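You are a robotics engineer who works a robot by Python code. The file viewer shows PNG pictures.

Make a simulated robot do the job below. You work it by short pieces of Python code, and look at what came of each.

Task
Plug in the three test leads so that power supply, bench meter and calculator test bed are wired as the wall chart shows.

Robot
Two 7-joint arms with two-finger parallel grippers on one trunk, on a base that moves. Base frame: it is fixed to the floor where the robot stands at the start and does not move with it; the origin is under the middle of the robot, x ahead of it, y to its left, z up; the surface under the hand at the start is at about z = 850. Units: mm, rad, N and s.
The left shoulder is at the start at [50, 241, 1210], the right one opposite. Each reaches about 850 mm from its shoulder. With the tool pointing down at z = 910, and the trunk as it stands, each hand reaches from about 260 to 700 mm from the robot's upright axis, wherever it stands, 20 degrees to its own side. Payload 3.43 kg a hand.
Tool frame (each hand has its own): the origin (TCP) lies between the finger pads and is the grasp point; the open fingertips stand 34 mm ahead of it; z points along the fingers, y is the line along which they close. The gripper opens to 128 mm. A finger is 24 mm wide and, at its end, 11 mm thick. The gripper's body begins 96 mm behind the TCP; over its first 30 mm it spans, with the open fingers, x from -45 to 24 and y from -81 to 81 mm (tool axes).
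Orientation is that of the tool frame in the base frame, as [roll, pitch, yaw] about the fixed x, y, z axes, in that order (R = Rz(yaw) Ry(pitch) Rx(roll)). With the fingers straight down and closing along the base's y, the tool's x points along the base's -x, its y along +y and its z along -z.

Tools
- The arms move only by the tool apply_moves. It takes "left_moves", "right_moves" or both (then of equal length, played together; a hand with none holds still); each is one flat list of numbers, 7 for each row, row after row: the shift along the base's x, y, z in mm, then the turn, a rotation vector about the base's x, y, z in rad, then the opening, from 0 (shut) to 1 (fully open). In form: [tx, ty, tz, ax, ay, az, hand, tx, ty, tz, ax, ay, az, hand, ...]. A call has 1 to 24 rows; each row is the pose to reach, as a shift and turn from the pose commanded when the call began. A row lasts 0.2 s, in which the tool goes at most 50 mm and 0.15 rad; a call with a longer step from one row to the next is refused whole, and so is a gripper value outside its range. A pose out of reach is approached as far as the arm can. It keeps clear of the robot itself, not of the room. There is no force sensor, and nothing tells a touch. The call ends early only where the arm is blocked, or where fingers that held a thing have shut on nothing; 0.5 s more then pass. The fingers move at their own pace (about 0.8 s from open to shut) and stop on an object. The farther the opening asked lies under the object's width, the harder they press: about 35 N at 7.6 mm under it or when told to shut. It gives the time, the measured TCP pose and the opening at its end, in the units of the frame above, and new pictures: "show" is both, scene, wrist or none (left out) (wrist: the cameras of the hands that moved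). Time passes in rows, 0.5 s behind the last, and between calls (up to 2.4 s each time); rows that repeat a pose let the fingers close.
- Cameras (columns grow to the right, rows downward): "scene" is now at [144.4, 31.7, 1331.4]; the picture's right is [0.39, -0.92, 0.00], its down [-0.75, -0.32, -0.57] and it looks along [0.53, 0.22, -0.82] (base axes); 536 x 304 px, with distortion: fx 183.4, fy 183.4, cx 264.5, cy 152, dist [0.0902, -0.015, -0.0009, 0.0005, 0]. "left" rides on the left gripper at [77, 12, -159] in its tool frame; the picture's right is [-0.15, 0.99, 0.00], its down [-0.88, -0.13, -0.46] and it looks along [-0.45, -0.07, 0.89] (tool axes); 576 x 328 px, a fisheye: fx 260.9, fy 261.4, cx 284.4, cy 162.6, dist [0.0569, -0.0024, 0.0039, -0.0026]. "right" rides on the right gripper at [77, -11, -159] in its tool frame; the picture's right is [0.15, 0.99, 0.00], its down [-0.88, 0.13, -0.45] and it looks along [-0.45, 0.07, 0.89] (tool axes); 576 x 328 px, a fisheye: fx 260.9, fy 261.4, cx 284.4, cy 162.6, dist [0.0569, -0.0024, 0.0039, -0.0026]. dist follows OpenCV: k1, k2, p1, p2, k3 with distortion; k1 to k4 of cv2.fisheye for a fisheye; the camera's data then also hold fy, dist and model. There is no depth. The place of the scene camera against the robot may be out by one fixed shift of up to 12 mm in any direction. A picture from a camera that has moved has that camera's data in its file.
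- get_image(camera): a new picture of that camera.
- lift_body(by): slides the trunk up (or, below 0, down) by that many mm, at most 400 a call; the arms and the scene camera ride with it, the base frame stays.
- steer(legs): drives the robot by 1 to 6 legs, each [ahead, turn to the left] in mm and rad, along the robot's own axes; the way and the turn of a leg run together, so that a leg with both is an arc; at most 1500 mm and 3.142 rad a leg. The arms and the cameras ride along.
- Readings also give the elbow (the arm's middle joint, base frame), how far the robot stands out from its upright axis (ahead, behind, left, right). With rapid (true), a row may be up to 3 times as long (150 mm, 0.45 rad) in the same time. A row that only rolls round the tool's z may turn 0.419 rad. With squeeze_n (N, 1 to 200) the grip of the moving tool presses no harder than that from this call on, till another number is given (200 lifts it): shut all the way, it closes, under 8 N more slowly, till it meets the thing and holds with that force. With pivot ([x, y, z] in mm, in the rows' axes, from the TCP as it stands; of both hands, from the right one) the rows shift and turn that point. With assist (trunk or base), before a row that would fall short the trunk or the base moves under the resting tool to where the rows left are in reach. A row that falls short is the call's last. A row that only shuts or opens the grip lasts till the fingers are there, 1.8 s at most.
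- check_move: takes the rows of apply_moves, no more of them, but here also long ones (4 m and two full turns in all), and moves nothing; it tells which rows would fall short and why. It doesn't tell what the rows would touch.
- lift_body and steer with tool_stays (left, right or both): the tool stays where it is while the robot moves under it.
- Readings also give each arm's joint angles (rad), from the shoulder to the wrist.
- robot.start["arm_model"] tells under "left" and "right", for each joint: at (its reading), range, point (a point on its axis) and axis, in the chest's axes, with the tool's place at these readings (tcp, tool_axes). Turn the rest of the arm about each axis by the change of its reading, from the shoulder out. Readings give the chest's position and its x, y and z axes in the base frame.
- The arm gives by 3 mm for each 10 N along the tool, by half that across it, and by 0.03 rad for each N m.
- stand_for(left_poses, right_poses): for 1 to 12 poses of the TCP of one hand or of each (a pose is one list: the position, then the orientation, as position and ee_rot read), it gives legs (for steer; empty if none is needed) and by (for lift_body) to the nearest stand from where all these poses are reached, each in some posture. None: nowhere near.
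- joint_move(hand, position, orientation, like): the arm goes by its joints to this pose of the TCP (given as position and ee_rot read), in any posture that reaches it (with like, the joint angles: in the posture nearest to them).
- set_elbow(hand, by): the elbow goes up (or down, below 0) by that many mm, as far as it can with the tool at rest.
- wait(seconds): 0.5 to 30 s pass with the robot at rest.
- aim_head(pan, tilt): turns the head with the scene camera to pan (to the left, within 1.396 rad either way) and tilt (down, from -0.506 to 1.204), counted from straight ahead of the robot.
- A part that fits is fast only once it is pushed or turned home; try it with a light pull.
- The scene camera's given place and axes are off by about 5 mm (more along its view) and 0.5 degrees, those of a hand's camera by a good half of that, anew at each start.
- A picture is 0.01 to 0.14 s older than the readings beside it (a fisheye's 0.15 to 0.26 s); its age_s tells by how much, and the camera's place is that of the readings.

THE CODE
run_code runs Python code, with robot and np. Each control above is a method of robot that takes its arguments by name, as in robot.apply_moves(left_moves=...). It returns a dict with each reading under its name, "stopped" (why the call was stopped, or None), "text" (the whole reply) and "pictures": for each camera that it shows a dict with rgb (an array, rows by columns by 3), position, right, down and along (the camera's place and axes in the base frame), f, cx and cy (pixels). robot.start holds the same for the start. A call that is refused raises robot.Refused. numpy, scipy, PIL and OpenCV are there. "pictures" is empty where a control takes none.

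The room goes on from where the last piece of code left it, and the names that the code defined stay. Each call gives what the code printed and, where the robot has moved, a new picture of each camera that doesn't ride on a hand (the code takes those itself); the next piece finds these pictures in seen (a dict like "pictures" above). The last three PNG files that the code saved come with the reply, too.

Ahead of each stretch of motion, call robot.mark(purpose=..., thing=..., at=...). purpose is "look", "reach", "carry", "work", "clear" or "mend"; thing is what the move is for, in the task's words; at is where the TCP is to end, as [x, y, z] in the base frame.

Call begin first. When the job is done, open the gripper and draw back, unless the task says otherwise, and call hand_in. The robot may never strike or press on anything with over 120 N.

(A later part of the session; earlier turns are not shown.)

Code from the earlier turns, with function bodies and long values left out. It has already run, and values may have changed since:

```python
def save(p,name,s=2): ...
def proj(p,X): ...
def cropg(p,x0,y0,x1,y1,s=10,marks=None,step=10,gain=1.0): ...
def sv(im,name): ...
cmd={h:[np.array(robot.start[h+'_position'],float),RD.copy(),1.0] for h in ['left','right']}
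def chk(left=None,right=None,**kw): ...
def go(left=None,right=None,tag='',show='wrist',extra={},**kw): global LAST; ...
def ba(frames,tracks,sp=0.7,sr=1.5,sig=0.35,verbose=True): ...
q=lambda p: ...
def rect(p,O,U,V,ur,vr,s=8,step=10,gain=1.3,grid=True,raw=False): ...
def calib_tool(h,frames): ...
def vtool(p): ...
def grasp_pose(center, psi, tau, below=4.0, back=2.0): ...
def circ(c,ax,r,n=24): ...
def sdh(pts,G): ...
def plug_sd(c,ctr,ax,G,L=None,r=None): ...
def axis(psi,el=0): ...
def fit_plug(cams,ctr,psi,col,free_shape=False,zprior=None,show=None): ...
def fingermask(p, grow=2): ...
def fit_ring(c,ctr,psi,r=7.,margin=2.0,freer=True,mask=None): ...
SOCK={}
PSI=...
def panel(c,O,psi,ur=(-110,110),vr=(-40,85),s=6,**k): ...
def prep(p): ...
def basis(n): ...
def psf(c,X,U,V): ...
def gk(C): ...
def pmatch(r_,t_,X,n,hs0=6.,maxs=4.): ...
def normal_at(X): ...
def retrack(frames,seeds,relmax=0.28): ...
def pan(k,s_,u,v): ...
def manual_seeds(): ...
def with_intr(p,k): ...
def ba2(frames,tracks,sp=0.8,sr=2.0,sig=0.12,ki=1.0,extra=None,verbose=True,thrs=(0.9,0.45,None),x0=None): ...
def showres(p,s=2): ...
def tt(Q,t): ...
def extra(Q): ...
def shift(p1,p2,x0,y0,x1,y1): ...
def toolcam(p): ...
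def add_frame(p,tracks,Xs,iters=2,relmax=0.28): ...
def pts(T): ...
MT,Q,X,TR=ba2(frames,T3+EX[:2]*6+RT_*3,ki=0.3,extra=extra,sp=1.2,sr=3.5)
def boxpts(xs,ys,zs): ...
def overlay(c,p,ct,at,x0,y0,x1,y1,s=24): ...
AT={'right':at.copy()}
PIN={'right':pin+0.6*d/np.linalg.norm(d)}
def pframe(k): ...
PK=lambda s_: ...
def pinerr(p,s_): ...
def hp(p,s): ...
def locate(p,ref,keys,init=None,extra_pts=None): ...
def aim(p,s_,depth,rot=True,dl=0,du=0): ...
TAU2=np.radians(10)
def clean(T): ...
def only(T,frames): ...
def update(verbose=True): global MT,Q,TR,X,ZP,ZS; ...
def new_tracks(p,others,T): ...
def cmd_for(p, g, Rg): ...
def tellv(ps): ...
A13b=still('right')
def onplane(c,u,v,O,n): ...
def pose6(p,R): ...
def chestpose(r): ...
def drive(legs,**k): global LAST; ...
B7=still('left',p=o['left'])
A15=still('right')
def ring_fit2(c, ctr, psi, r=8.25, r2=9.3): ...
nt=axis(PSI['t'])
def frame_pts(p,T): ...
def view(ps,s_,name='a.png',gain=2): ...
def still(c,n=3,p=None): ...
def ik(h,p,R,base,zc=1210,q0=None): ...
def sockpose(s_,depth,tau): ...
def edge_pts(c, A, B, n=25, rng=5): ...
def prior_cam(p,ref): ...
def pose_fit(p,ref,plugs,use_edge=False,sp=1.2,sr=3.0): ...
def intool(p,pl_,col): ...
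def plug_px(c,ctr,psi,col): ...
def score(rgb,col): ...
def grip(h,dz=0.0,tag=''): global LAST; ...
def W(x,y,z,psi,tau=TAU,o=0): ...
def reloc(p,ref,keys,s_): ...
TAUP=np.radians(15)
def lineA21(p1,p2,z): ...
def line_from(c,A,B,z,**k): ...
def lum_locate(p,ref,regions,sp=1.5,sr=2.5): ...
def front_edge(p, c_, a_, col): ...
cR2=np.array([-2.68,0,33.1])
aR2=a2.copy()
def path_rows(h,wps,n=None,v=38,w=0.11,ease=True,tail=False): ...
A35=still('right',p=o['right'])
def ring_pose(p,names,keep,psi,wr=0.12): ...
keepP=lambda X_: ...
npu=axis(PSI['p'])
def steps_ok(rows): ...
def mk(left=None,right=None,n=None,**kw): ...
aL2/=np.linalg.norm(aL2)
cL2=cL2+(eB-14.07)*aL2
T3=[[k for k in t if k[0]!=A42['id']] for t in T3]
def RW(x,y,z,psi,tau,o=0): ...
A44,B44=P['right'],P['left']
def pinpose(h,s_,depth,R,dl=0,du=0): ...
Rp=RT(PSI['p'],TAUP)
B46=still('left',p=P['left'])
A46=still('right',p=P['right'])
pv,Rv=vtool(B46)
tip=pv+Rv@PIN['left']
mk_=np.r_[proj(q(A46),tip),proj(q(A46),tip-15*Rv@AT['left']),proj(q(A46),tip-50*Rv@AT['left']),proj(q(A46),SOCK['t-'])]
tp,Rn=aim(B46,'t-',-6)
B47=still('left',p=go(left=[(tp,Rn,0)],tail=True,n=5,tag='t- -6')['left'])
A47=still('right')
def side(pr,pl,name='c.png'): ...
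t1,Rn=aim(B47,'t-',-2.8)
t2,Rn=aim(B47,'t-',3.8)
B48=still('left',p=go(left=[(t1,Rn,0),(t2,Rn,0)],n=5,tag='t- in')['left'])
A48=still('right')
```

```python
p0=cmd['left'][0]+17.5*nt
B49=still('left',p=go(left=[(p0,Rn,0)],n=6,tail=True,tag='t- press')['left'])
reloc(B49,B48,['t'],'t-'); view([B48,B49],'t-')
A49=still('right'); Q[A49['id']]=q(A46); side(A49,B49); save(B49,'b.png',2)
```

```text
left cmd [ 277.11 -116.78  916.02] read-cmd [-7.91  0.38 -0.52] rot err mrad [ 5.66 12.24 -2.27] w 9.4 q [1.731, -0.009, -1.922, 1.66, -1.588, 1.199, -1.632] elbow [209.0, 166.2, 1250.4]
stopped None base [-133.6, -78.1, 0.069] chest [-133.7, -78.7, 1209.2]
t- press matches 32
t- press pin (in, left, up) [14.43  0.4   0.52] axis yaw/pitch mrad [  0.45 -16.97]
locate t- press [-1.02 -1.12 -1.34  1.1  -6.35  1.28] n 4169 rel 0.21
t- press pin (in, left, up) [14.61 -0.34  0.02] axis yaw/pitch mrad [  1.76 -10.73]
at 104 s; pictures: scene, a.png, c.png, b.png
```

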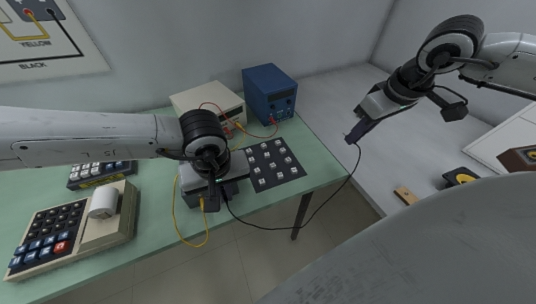

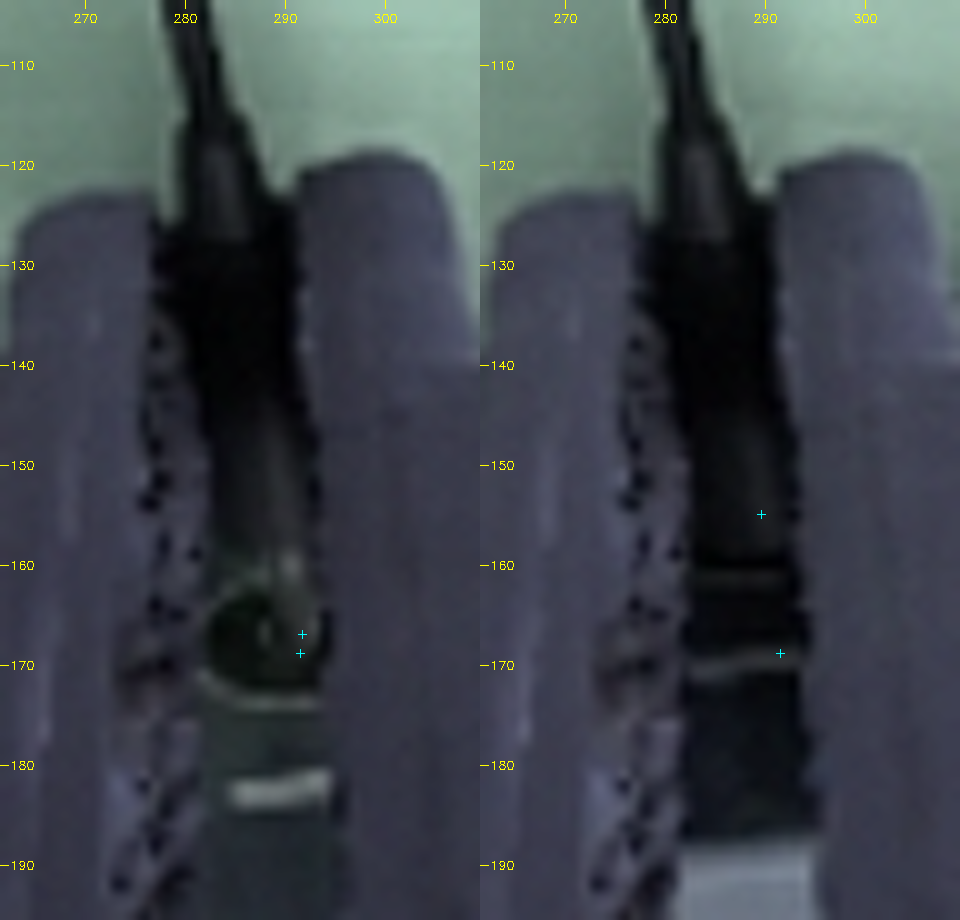

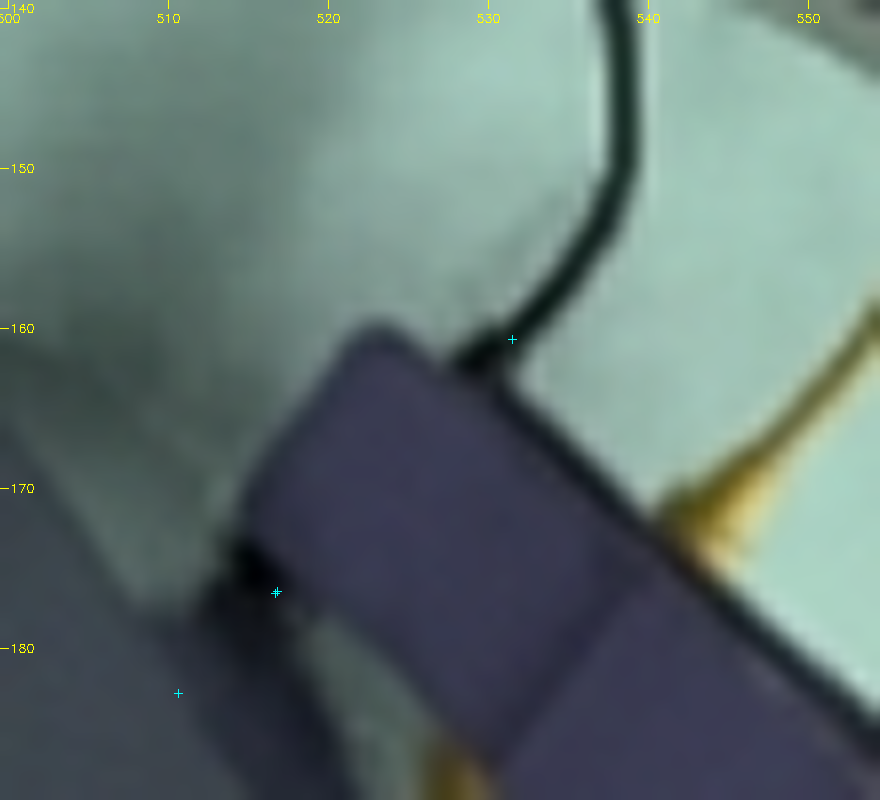

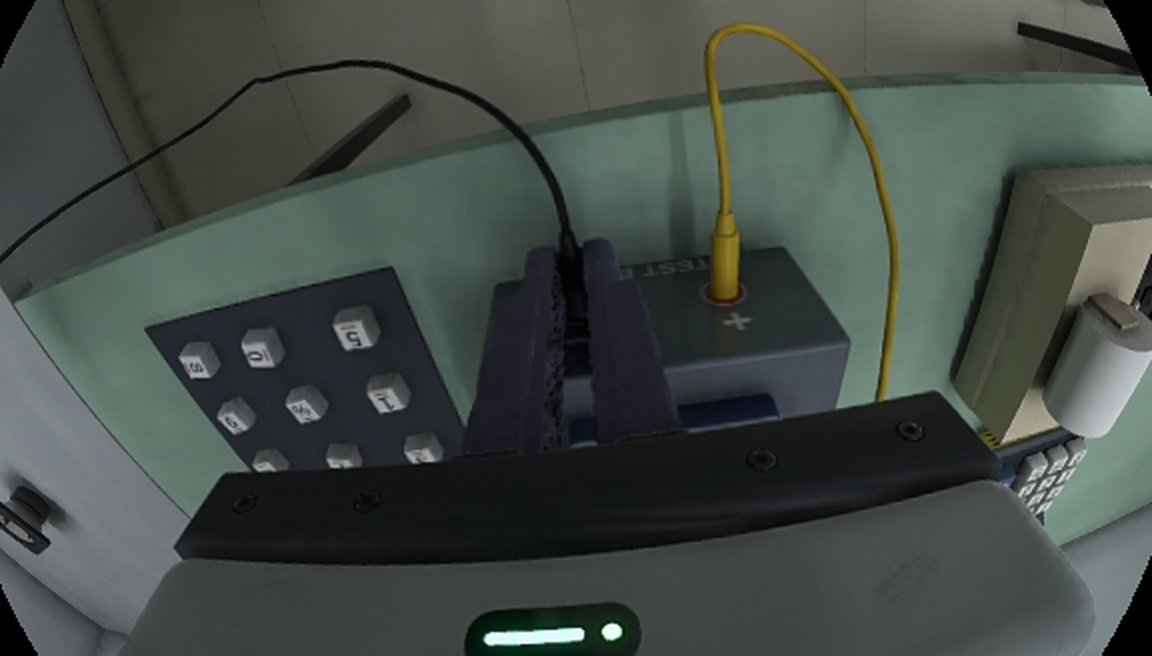

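```python
p0=cmd['left'][0]-8.6*nt
robot.mark(purpose='work',thing='light pull on black plug in test bed minus',at=[float(x) for x in p0])
B50=still('left',p=go(left=[(p0,Rn,0)],n=4,tail=True,tag='t- pull')['left'])
reloc(B50,B49,['t'],'t-'); view([B49,B50],'t-',gain=3)
```

```text
left cmd [ 268.54 -116.04  916.02] read-cmd [ 0.26 -0.96 -0.42] rot err mrad [ 1.23 -4.43  1.29] w 9.4 q [1.738, -0.009, -1.927, 1.684, -1.614, 1.192, -1.597] elbow [208.3, 166.6, 1254.3]
stopped None base [-133.4, -78.2, 0.069] chest [-130.8, -79.3, 1208.2]
t- pull matches 32
t- pull pin (in, left, up) [14.15  0.47  1.01] axis yaw/pitch mrad [ 0.61 -7.77]
locate t- pull [-0.5  -0.21 -2.14 -2.49 -6.45 -1.11] n 4380 rel 0.12
t- pull pin (in, left, up) [14.81 -0.27 -0.19] axis yaw/pitch mrad [-0.51 -1.13]
at 105 s; pictures: scene, a.png
```

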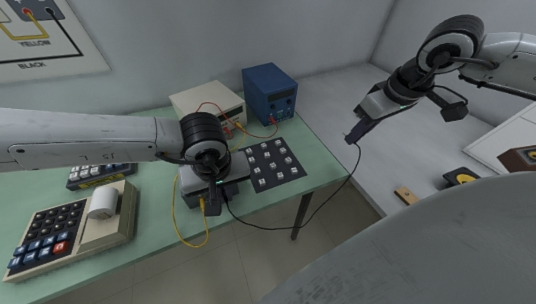

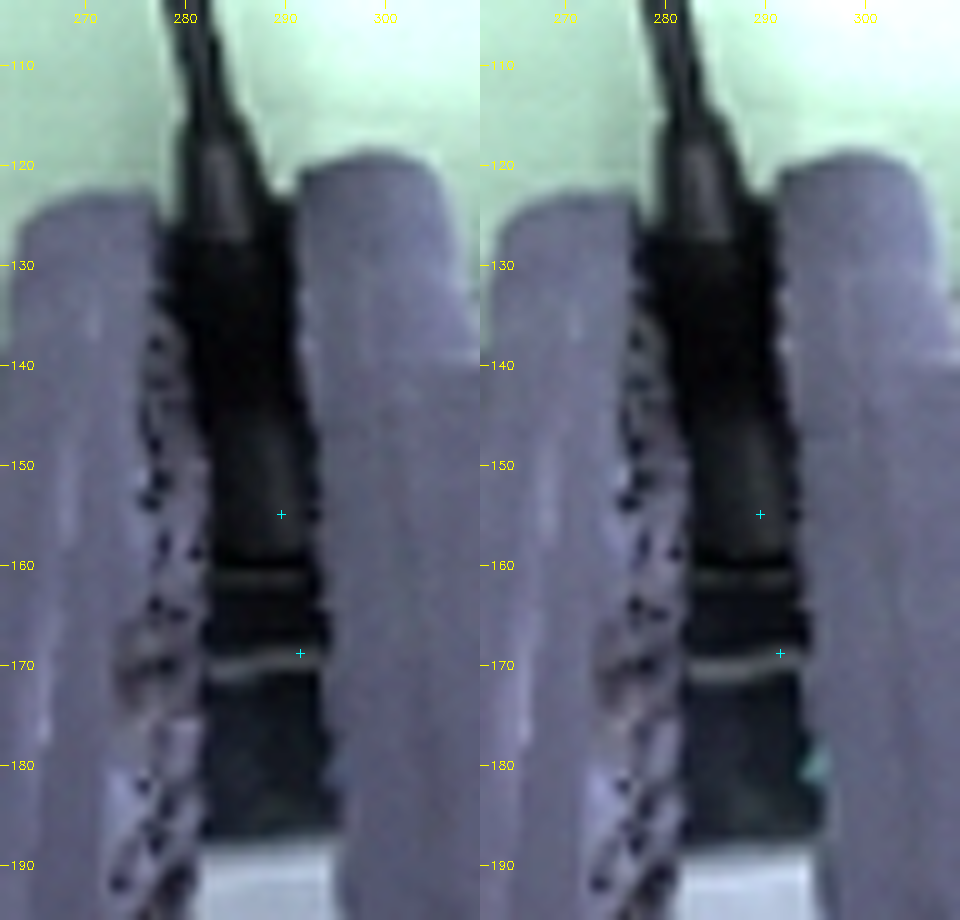

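```python
p0=cmd['left'][0].copy()
Lw=[(p0-14*nt+[0,0,36],Rn,0.19),(p0-28*nt+[0,10,100],Rn,0.25),W(215,0,1050,-0.086,TAU2,0.35)]
robot.mark(purpose='clear',thing='black plug in test bed minus',at=[float(x) for x in Lw[-1][0]])
go(left=[(p0,Rn,0.19)],n=1,show='none',tag='t- open')
B51=still('left',p=go(left=Lw,tag='t- clear',tail=True)['left'])
A51=still('right'); save(B51,'b.png',2); save(A51,'a.png',2)
add_frame(A51,T3,pts(T3),iters=3); add_frame(B51,T3,pts(T3),iters=3); pinerr(A51,'p-');print(vtool(A51)[0]-cmd['right'][0])
```

```text
left cmd [ 268.54 -116.04  916.02] read-cmd [-1.04 -1.06 -0.72] rot err mrad [5.59 0.22 1.92] w 24.6 q [1.737, -0.01, -1.925, 1.681, -1.606, 1.197, -1.6] elbow [207.4, 164.0, 1255.4]
stopped None base [-133.6, -78.1, 0.069] chest [-133.2, -78.7, 1209.5]
left cmd [ 209.12    0.51 1083.48] read-cmd [-1.82  0.39 -0.68] rot err mrad [ 4.9   4.12 -2.81] w 44.9 q [2.059, 0.454, -1.662, 2.133, -1.304, 1.44, -1.648] elbow [145.8, 301.3, 1339.3]
stopped None base [-133.6, -78.2, 0.069] chest [-132.1, -78.8, 1209.6]
still matches 44
t- clear matches 135
still pin (in, left, up) [-242.8   -27.09   75.43] axis yaw/pitch mrad [-0.59 -2.06]
[ 4.06  0.61 -1.35]
at 108 s; pictures: scene, b.png, a.png
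```

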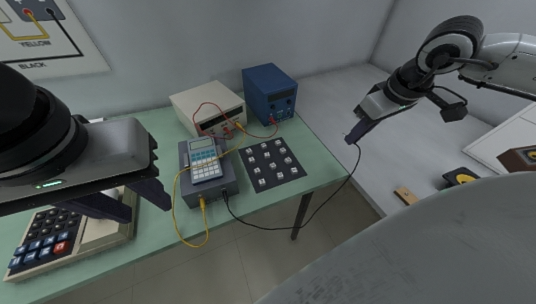

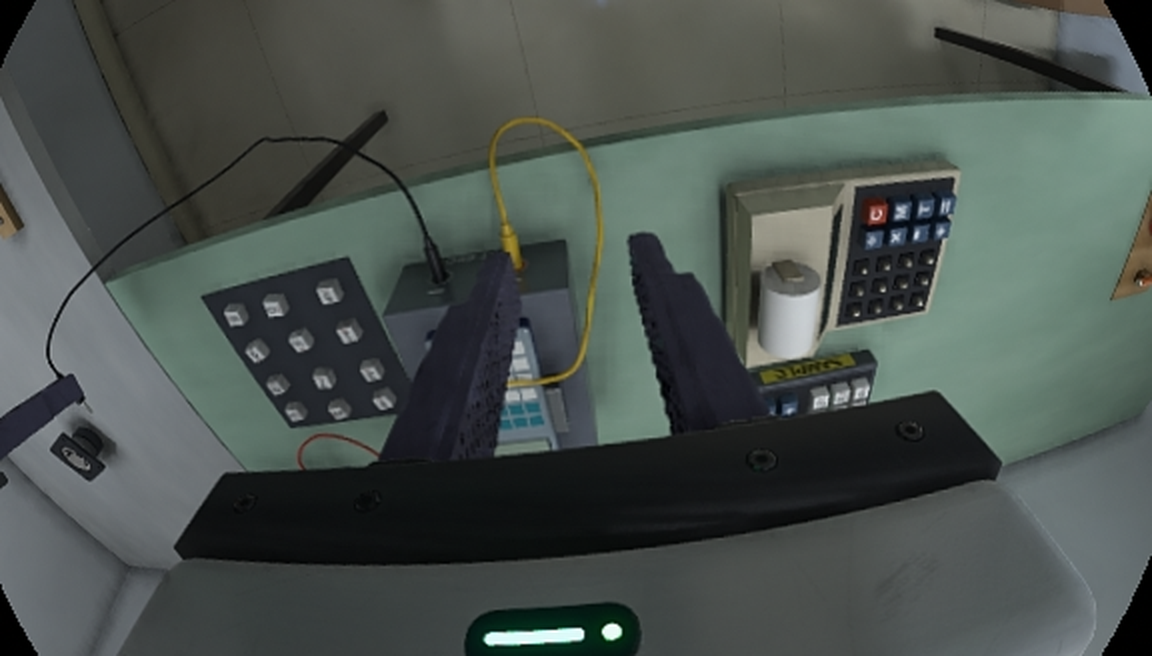

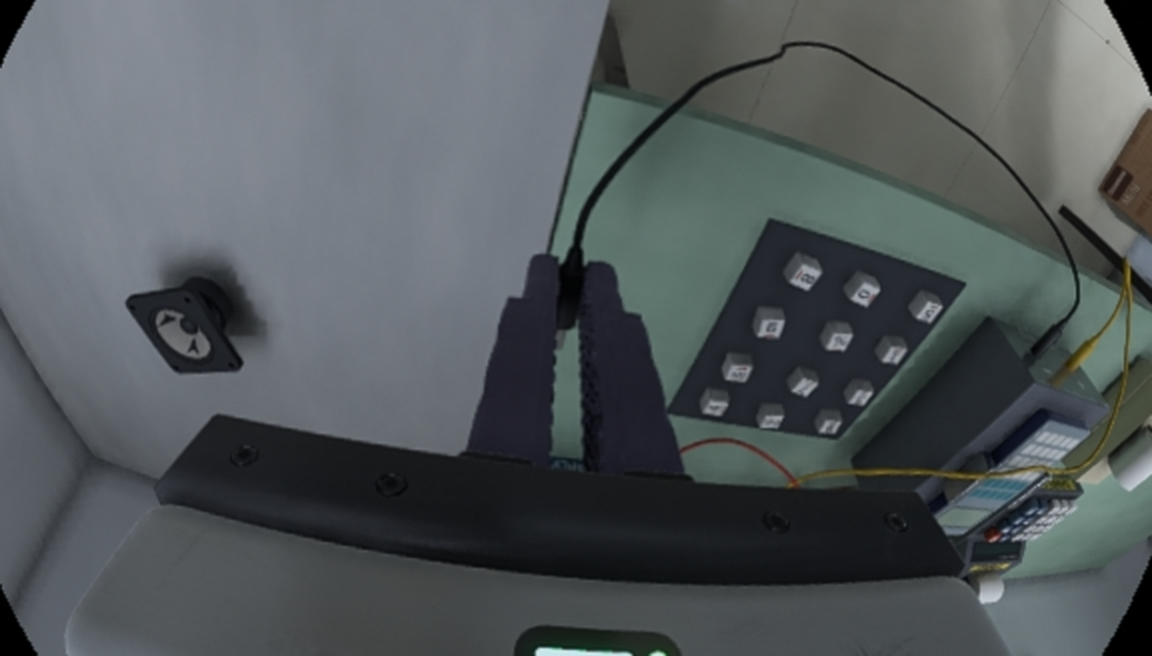

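```python
off=vtool(A51)[0]-cmd['right'][0]
Rw=[W(290,-497,915,0.0445,TAUP),W(350,-497,895,0.0445,TAUP),W(430,-492,893,0.0445,TAUP)]
robot.mark(purpose='carry',thing='black test lead to power supply minus',at=[float(x) for x in pinpose('right','p-',-6,Rp)-off])
chk(right=Rw+[(pinpose('right','p-',21,Rp)-off,Rp,0)])
A52=still('right',p=go(right=Rw,tail=True,tag='to p- 1',v=32)['right'])
B52=still('left'); save(A52,'a.png',2); save(B52,'b.png',2)
add_frame(A52,T3,pts(T3),iters=3); pinerr(A52,'p-')
```

```text
10 rows: every row is in reach
right cmd [ 421.21 -492.39  925.84] read-cmd [ 4.19 -1.61 -2.14] rot err mrad [-4.51  1.6  -3.09] w 9.7 q [1.717, 1.192, -1.95, 1.52, -1.602, 1.089, -2.765] elbow [86.5, -586.7, 1220.0]
stopped None base [-133.6, -78.2, 0.069] chest [-132.1, -78.8, 1209.9]
to p- 1 matches 51
to p- 1 pin (in, left, up) [-66.99 -31.65   8.58] axis yaw/pitch mrad [-0.44 -2.19]
at 111 s; pictures: scene, a.png, b.png
```

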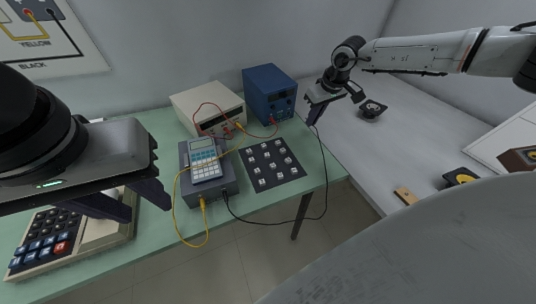

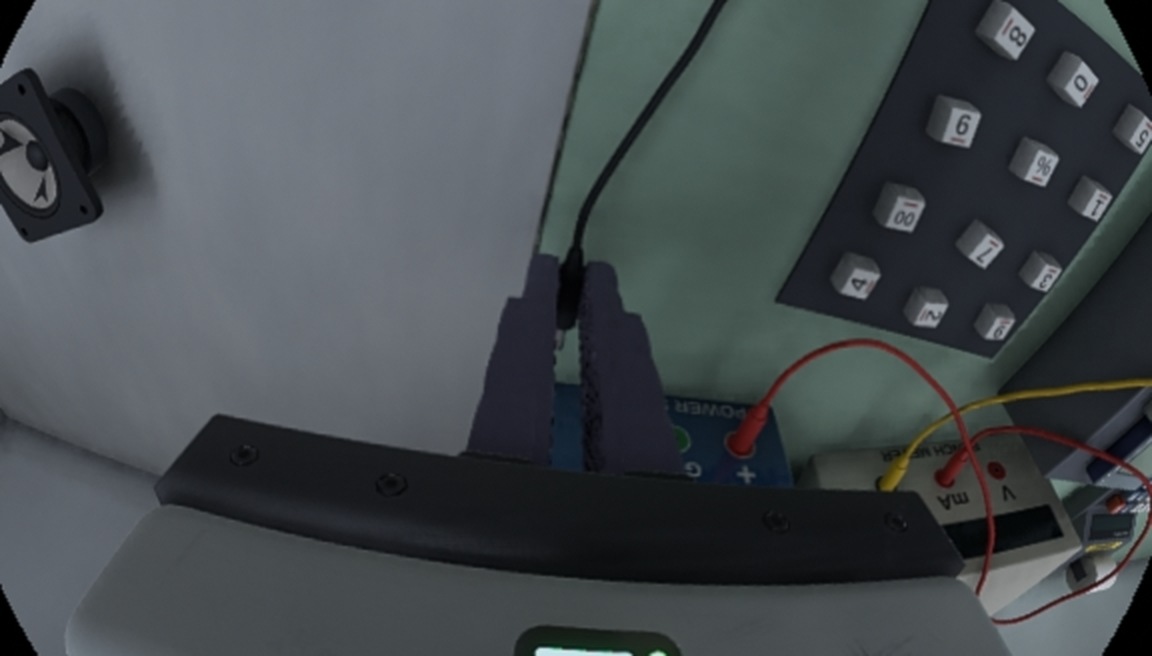

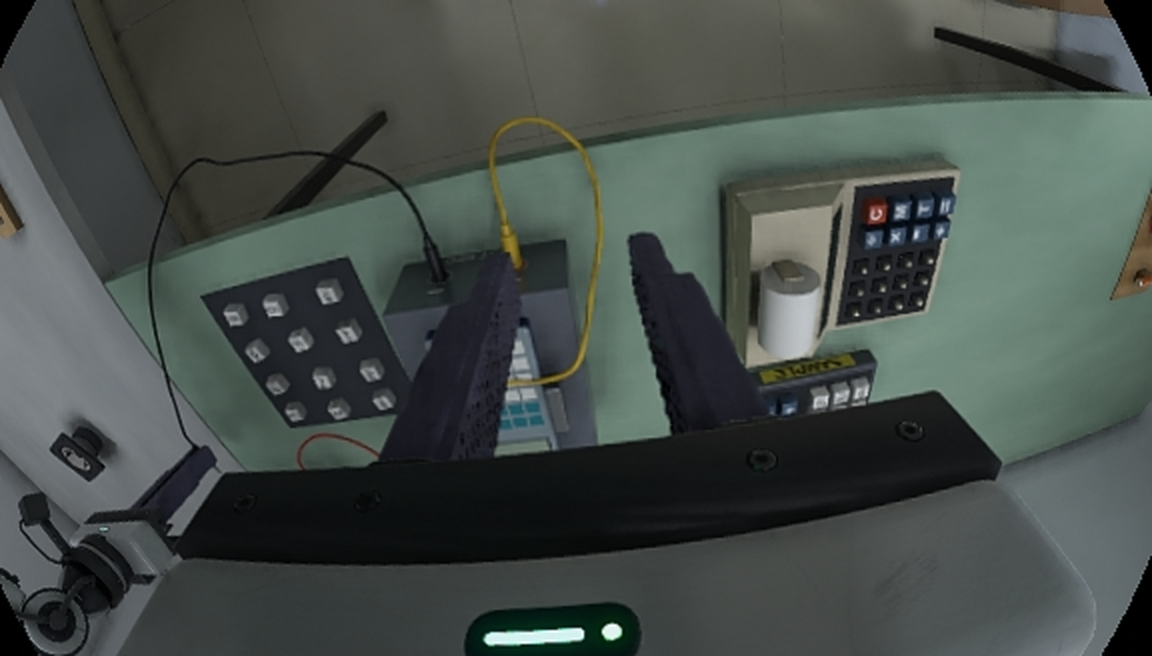

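```python
t1,Rn=aim(A52,'p-',-30,dl=-8,du=2); tp,Rn=aim(A52,'p-',-7)
robot.mark(purpose='carry',thing='black test lead to power supply minus',at=[float(x) for x in tp])
A53=still('right',p=go(right=[(t1,Rn,0),(tp,Rn,0)],tail=True,n=7,tag='p- -7')['right'])
reloc(A53,A35,['p'],'p-'); view([A53],'p-'); save(A53,'b.png',2); print(front_edge(A53,cR2,aR2,'black'))
```

```text
to p- 1 pin (in, left, up) [-66.99 -31.65   8.58] axis yaw/pitch mrad [-0.44 -2.19]
to p- 1 pin (in, left, up) [-66.99 -31.65   8.58] axis yaw/pitch mrad [-0.44 -2.19]
right cmd [ 479.66 -458.13  917.17] read-cmd [ 3.74 -2.27 -1.97] rot err mrad [-4.43 -0.21 -4.55] w 9.7 q [1.672, 0.963, -1.958, 1.288, -1.529, 1.049, -2.78] elbow [143.2, -543.8, 1223.9]
stopped None base [-133.6, -78.2, 0.069] chest [-132.1, -78.8, 1210.1]
p- -7 matches 28
p- -7 pin (in, left, up) [-8.09  0.67  0.68] axis yaw/pitch mrad [ 0.16 -2.87]
locate p- -7 [ 0.05 -0.77 -0.9   4.69  1.22 -1.26] n 66 rel 0.46
p- -7 pin (in, left, up) [-8.23  0.48 -0.33] axis yaw/pitch mrad [-1.09 -3.88]
14.825
at 112 s; pictures: scene, a.png, b.png
```

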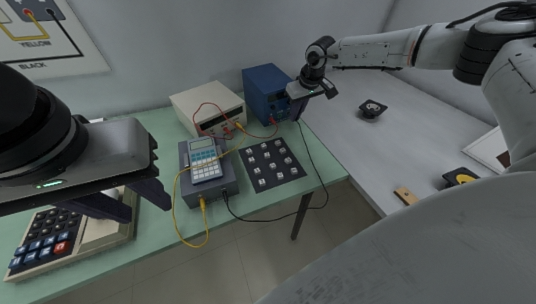

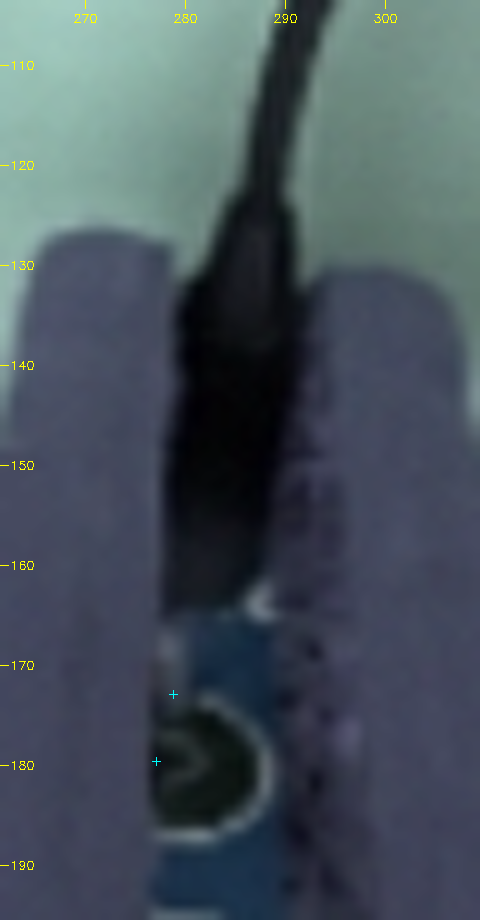

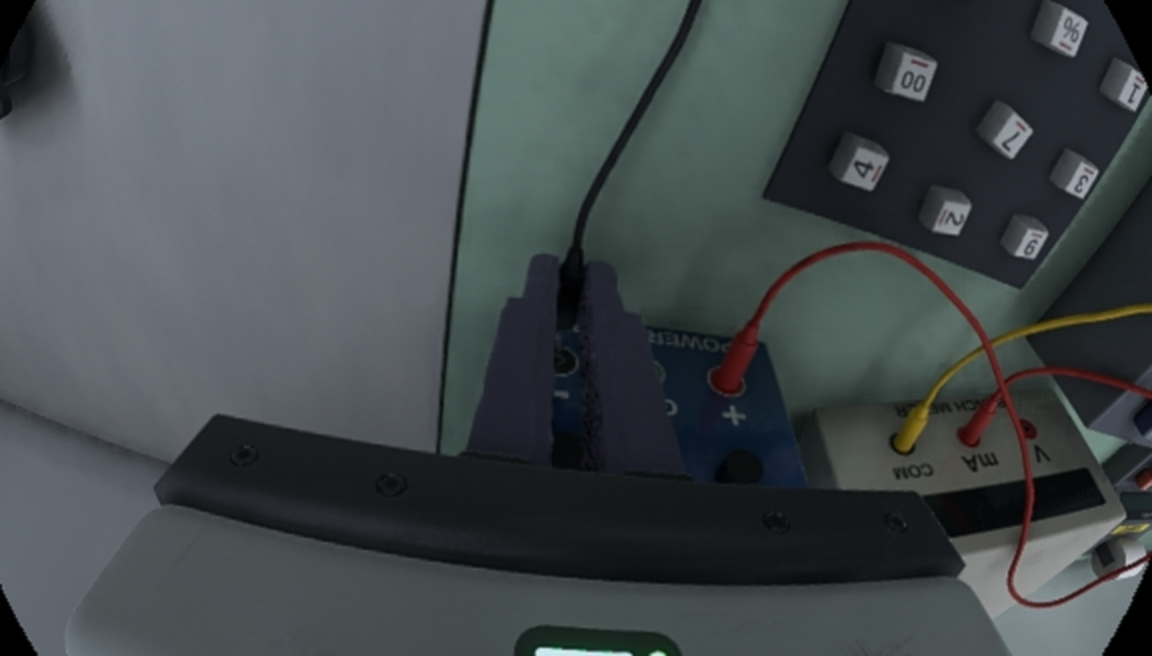

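```python
t1,Rn=aim(A53,'p-',-2.8,dl=0.25,du=-0.2); t2,Rn=aim(A53,'p-',3.8,dl=0.25,du=-0.2)
robot.mark(purpose='work',thing='black plug into power supply minus',at=[float(x) for x in t2+17.3*npu])
A54=still('right',p=go(right=[(t1,Rn,0),(t2,Rn,0)],n=5,tag='p- in')['right'])
reloc(A54,A53,['p'],'p-'); view([A53,A54],'p-',gain=2.5); print(front_edge(A54,cR2,aR2,'black'))
```

```text
p- -7 pin (in, left, up) [-8.23  0.48 -0.33] axis yaw/pitch mrad [-1.09 -3.88]
p- -7 pin (in, left, up) [-8.23  0.48 -0.33] axis yaw/pitch mrad [-1.09 -3.88]
right cmd [ 491.57 -457.87  917.15] read-cmd [ 2.63 -1.23 -2.95] rot err mrad [-3.83  7.7   1.63] w 9.7 q [1.653, 0.923, -1.944, 1.213, -1.499, 1.054, -2.822] elbow [154.3, -535.7, 1219.7]
stopped None base [-133.6, -78.1, 0.069] chest [-132.0, -78.6, 1210.0]
p- in matches 29
p- in pin (in, left, up) [ 2.74  1.59 -0.66] axis yaw/pitch mrad [2.79 9.38]
locate p- in [ 2.83  0.17  2.49 -5.45 18.   -1.33] n 1866 rel 0.22
p- in pin (in, left, up) [ 2.63  0.67 -1.1 ] axis yaw/pitch mrad [ 1.46 -8.85]
14.925
at 114 s; pictures: scene, a.png
```

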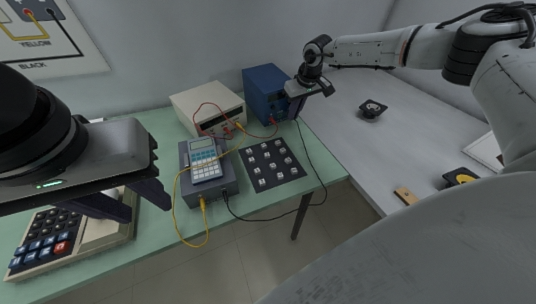

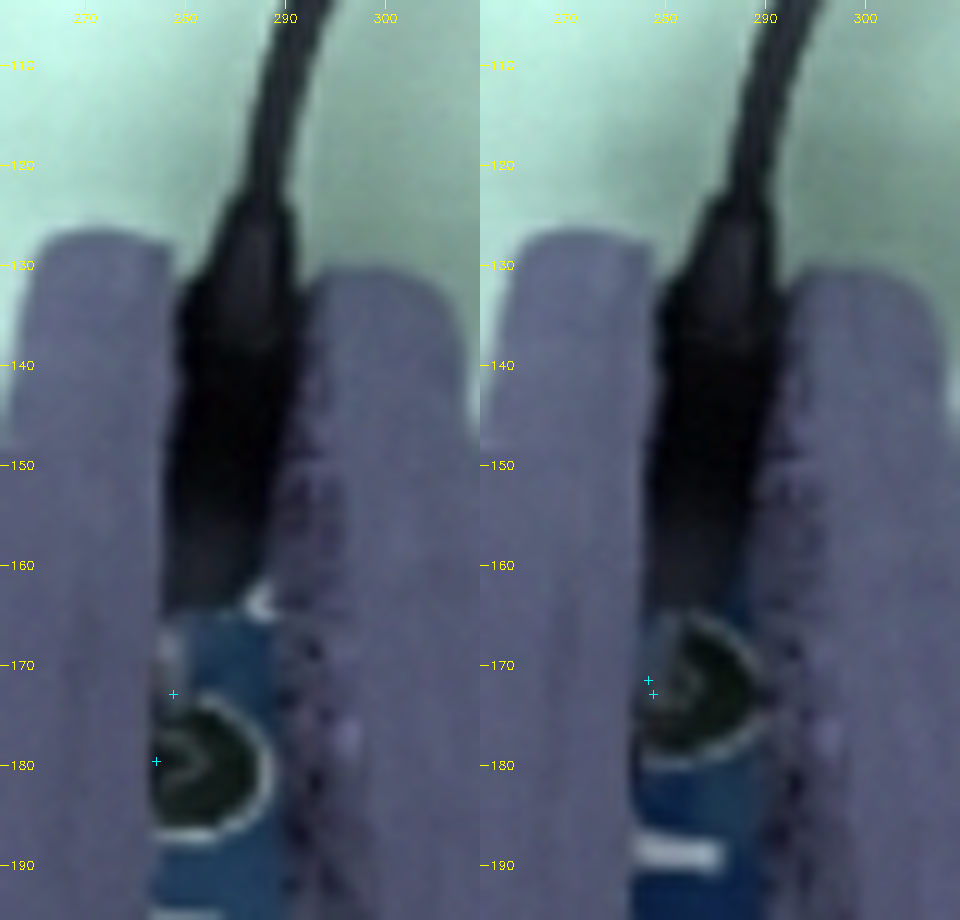

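```python
p0=cmd['right'][0]+17.2*npu+[0,-0.2,0.3]
A55=still('right',p=go(right=[(p0,Rn,0)],n=6,tail=True,tag='p- press')['right'])
reloc(A55,A54,['p'],'p-'); view([A54,A55],'p-',gain=3); print(front_edge(A55,cR2,aR2,'black')); save(A55,'b.png',2)
```

```text
right cmd [ 508.76 -457.31  917.45] read-cmd [-0.66  0.71 -3.85] rot err mrad [ 1.85 14.97 -2.77] w 9.7 q [1.63, 0.869, -1.925, 1.115, -1.464, 1.068, -2.871] elbow [165.1, -525.3, 1215.1]
stopped None base [-133.6, -78.2, 0.069] chest [-134.2, -78.7, 1210.0]
p- press matches 28
p- press pin (in, left, up) [15.48  1.84 -0.43] axis yaw/pitch mrad [-0.56  5.71]
locate p- press [ 2.57 -0.23  1.8  -3.28 15.75 -1.25] n 2375 rel 0.29
p- press pin (in, left, up) [15.46  0.88 -1.17] axis yaw/pitch mrad [ -1.81 -10.17]
17.225
at 115 s; pictures: scene, a.png, b.png
```

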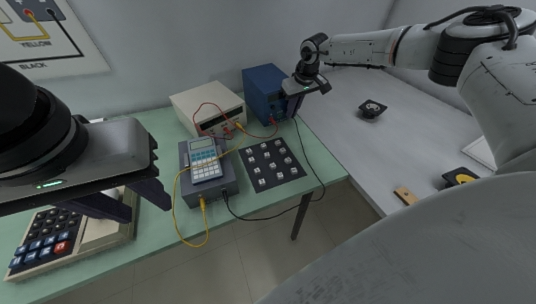

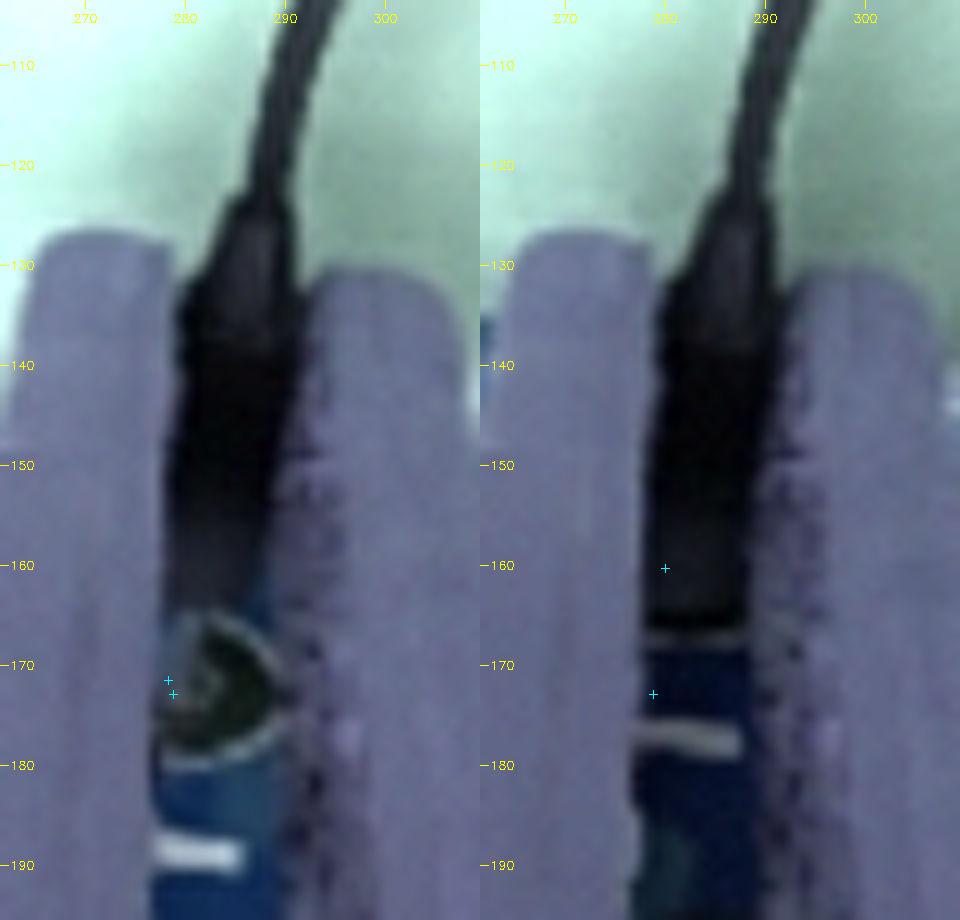

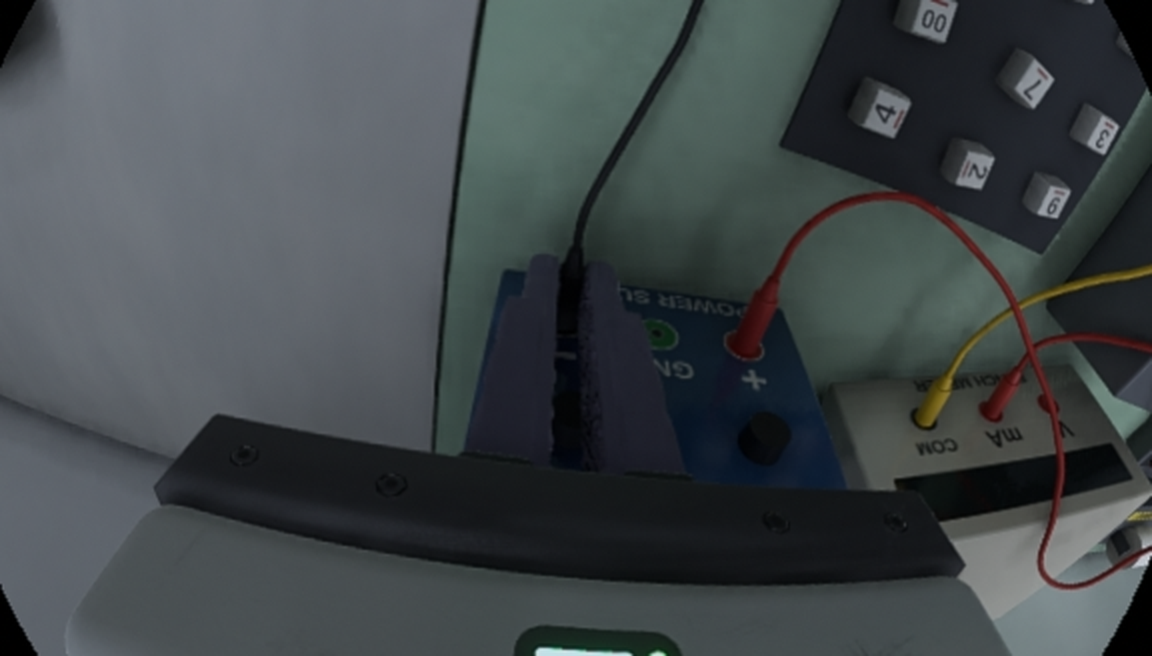

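```python
p0=cmd['right'][0]-8.0*npu
robot.mark(purpose='work',thing='light pull on black plug in power supply minus',at=[float(x) for x in p0])
A56=still('right',p=go(right=[(p0,Rn,0)],n=4,tail=True,tag='p- pull')['right'])
reloc(A56,A55,['p'],'p-'); view([A55,A56],'p-',gain=3)
```

```text
right cmd [ 500.76 -457.66  917.45] read-cmd [ 6.54 -1.04 -3.45] rot err mrad [ 1.63 -2.06 -2.01] w 9.7 q [1.635, 0.894, -1.927, 1.155, -1.484, 1.049, -2.85] elbow [159.8, -528.2, 1217.5]
stopped None base [-133.5, -78.1, 0.069] chest [-132.1, -78.0, 1208.8]
p- pull matches 29
p- pull pin (in, left, up) [15.58  2.05 -0.58] axis yaw/pitch mrad [-1.04 19.42]
locate p- pull [ 2.28 -0.14  2.25 -4.52 15.63 -2.2 ] n 2757 rel 0.16
p- pull pin (in, left, up) [15.33  0.84 -0.9 ] axis yaw/pitch mrad [-3.2   3.61]
at 116 s; pictures: scene, a.png
```

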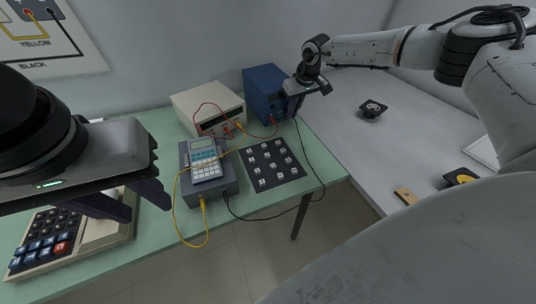

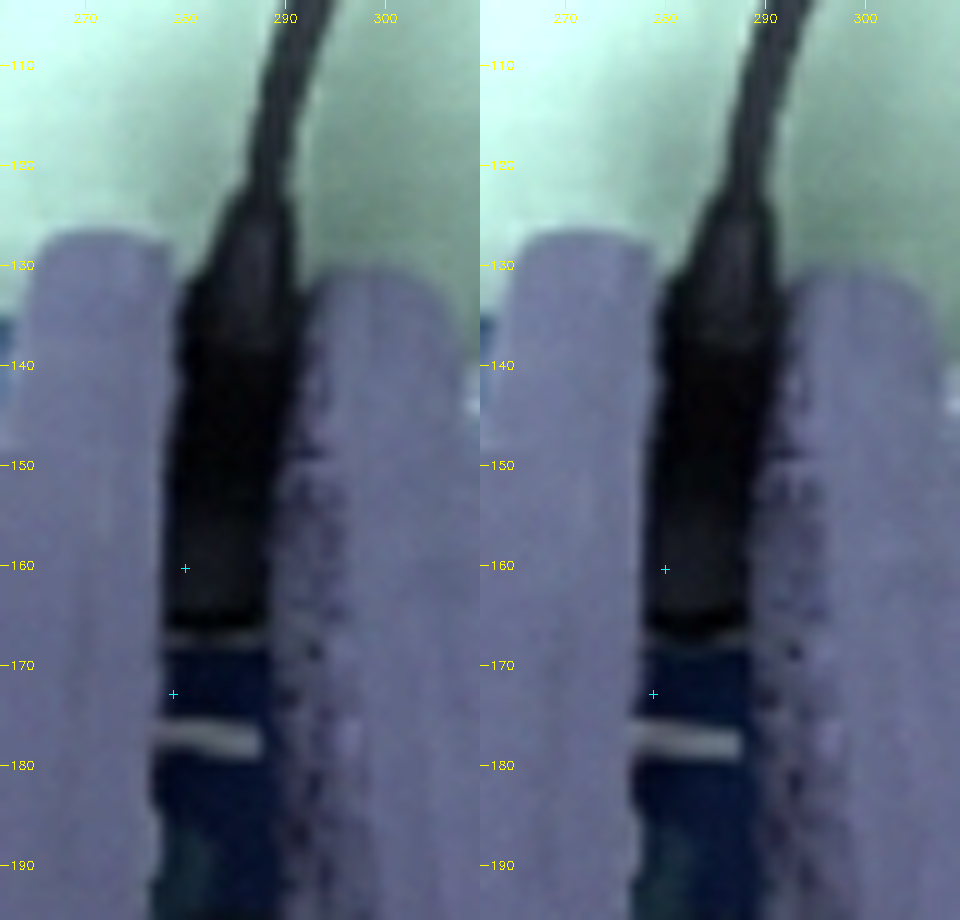

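```python
p0=cmd['right'][0].copy()
Rw=[(p0-14*npu+[0,0,36],Rn,0.19),(p0-55*npu+[0,5,100],Rn,0.25),W(360,-410,1050,0.0445,TAUP,0.35)]
robot.mark(purpose='clear',thing='black plug in power supply minus',at=[float(x) for x in Rw[-1][0]])
go(right=[(p0,Rn,0.19)],n=1,show='none',tag='p- open')
A57=still('right',p=go(right=Rw,tag='p- clear',tail=True)['right'])
B57=still('left'); S57=still('scene'); save(A57,'a.png',2); save(B57,'b.png',2); sv(cropg(S57,150,55,360,260,5,gain=1.4),'s.png')
```

```text
right cmd [ 500.76 -457.66  917.45] read-cmd [ 3.24 -1.84 -3.35] rot err mrad [-5.47  1.63 -3.91] w 24.6 q [1.641, 0.899, -1.93, 1.166, -1.491, 1.054, -2.845] elbow [157.4, -531.5, 1218.6]
stopped None base [-133.7, -78.2, 0.068] chest [-132.4, -79.0, 1209.3]
right cmd [ 351.21 -410.39 1082.84] read-cmd [ 3.79 -1.51 -1.24] rot err mrad [-3.33 -3.35 -4.84] w 43.6 q [2.082, 1.251, -1.848, 1.913, -1.522, 1.513, -2.461] elbow [57.9, -595.0, 1264.5]
stopped None base [-133.6, -78.2, 0.069] chest [-132.3, -78.4, 1208.2]
at 119 s; pictures: scene, a.png, b.png, s.png
```

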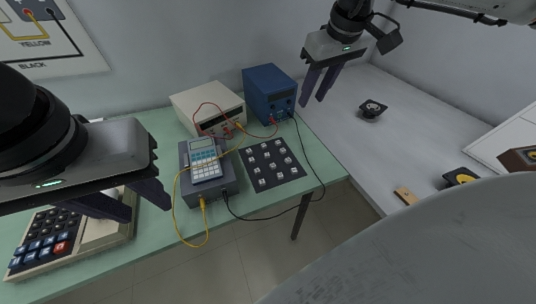

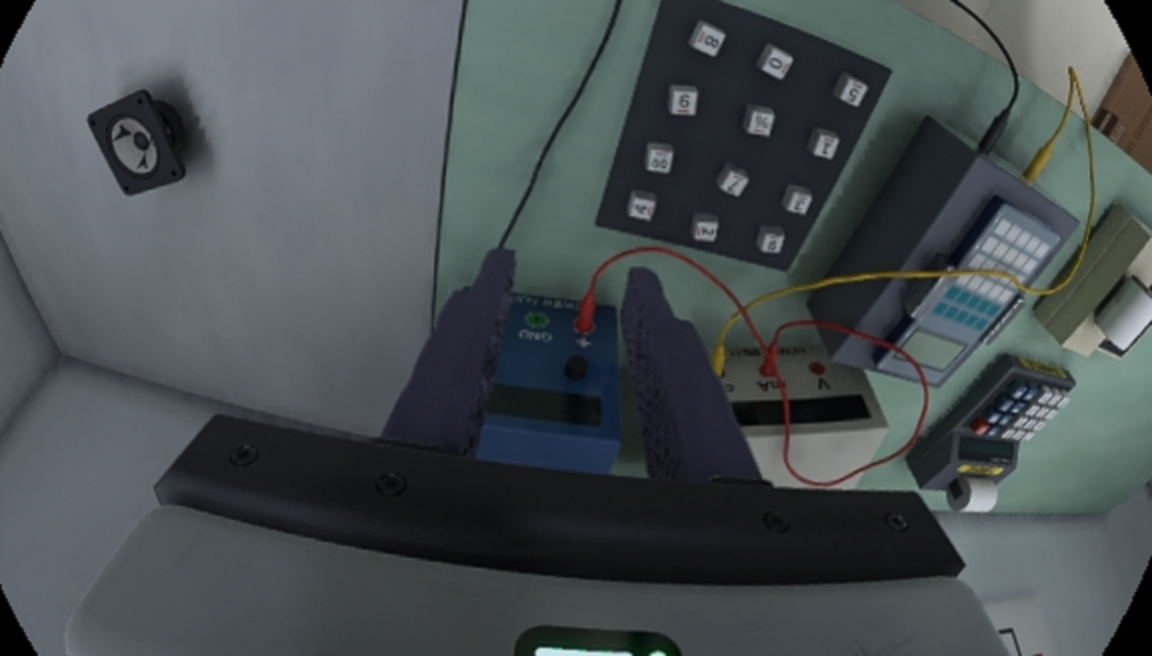

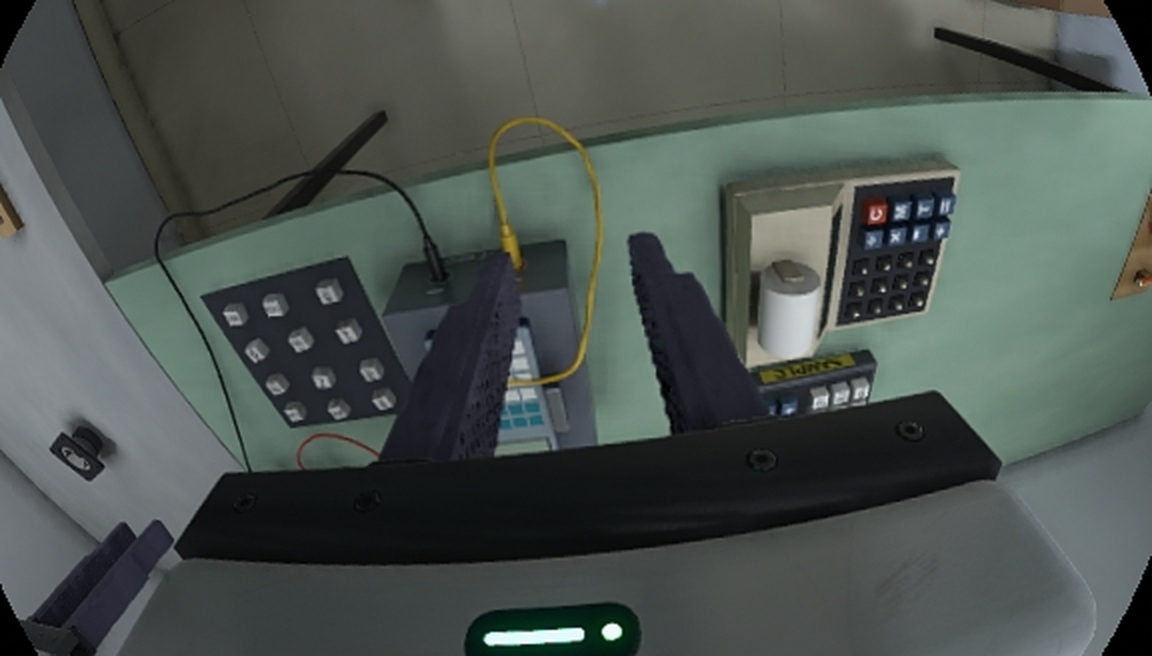

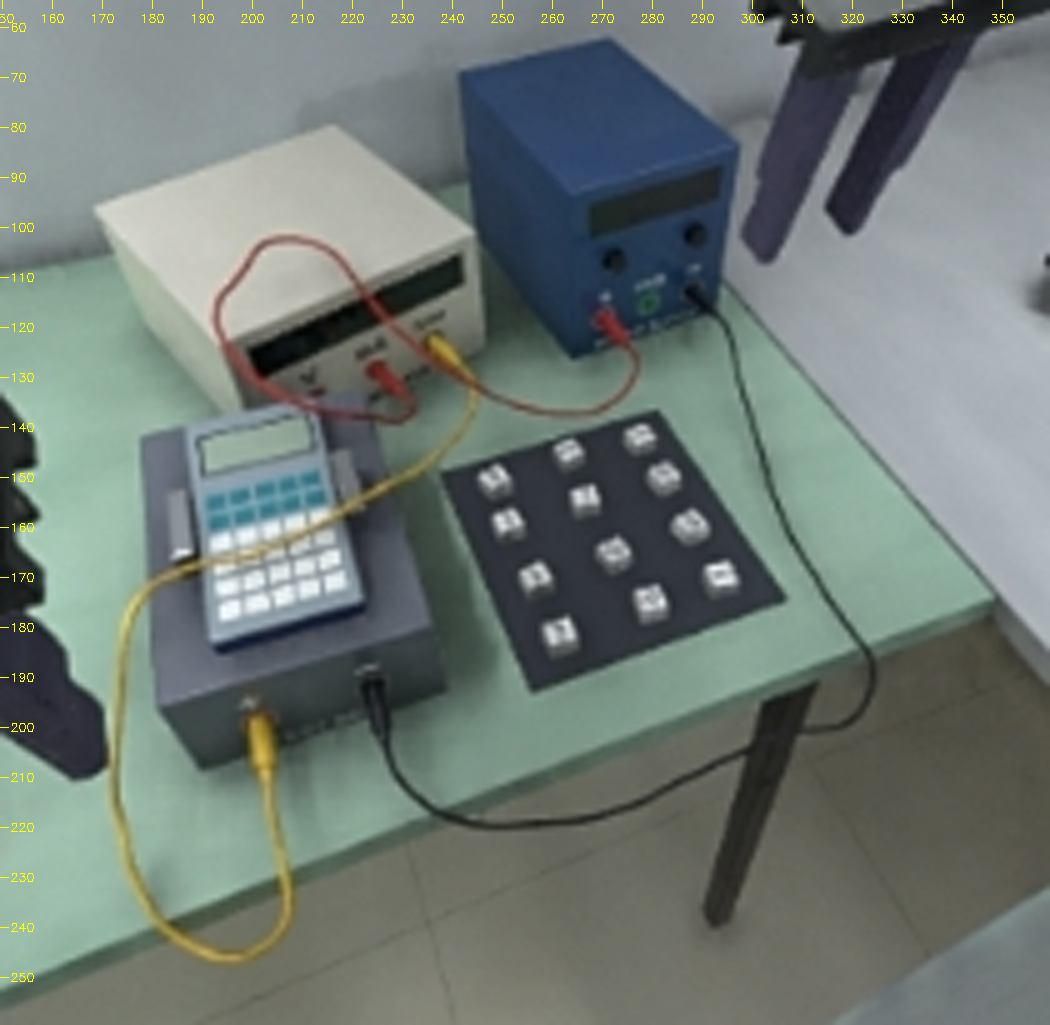

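```python
add_frame(A57,T3,pts(T3),iters=3); Q[B57['id']]=q(B51)
def pc(p,s_,r=20):
    n=axis(PSI[PK(s_)]); P_=np.array([SOCK[s_],SOCK[s_]-28*n]); u=proj(q(p),P_); c=u.mean(0).round().astype(int)
    return cropg(p,c[0]-r,c[1]-r,c[0]+r,c[1]+r,9,gain=1.8,marks=u)
sv(np.vstack([np.hstack([pc(A57,s_) for s_ in ['p+','COM','mA']]),np.hstack([pc(A57,'t+'),pc(B57,'t+'),pc(B57,'t-')])]),'c.png')
def top(p,z=864):
    yy,xx=np.meshgrid(np.arange(-190,-400,-0.5),np.arange(470,260,-0.5)); u=proj(q(p),np.c_[xx.ravel(),yy.ravel(),np.full(xx.size,z)]).astype(np.float32)
    import cv2; return cv2.remap(p['rgb'],u[:,0].reshape(xx.shape),u[:,1].reshape(xx.shape),cv2.INTER_CUBIC)
sv(np.hstack([top(A13b),top(A15),top(A57)]),'k.png')
st=robot.start['pictures']['scene']; save(st,'st.png',2)
```

```text
p- clear matches 150
at 119 s; pictures: c.png, k.png, st.png
```

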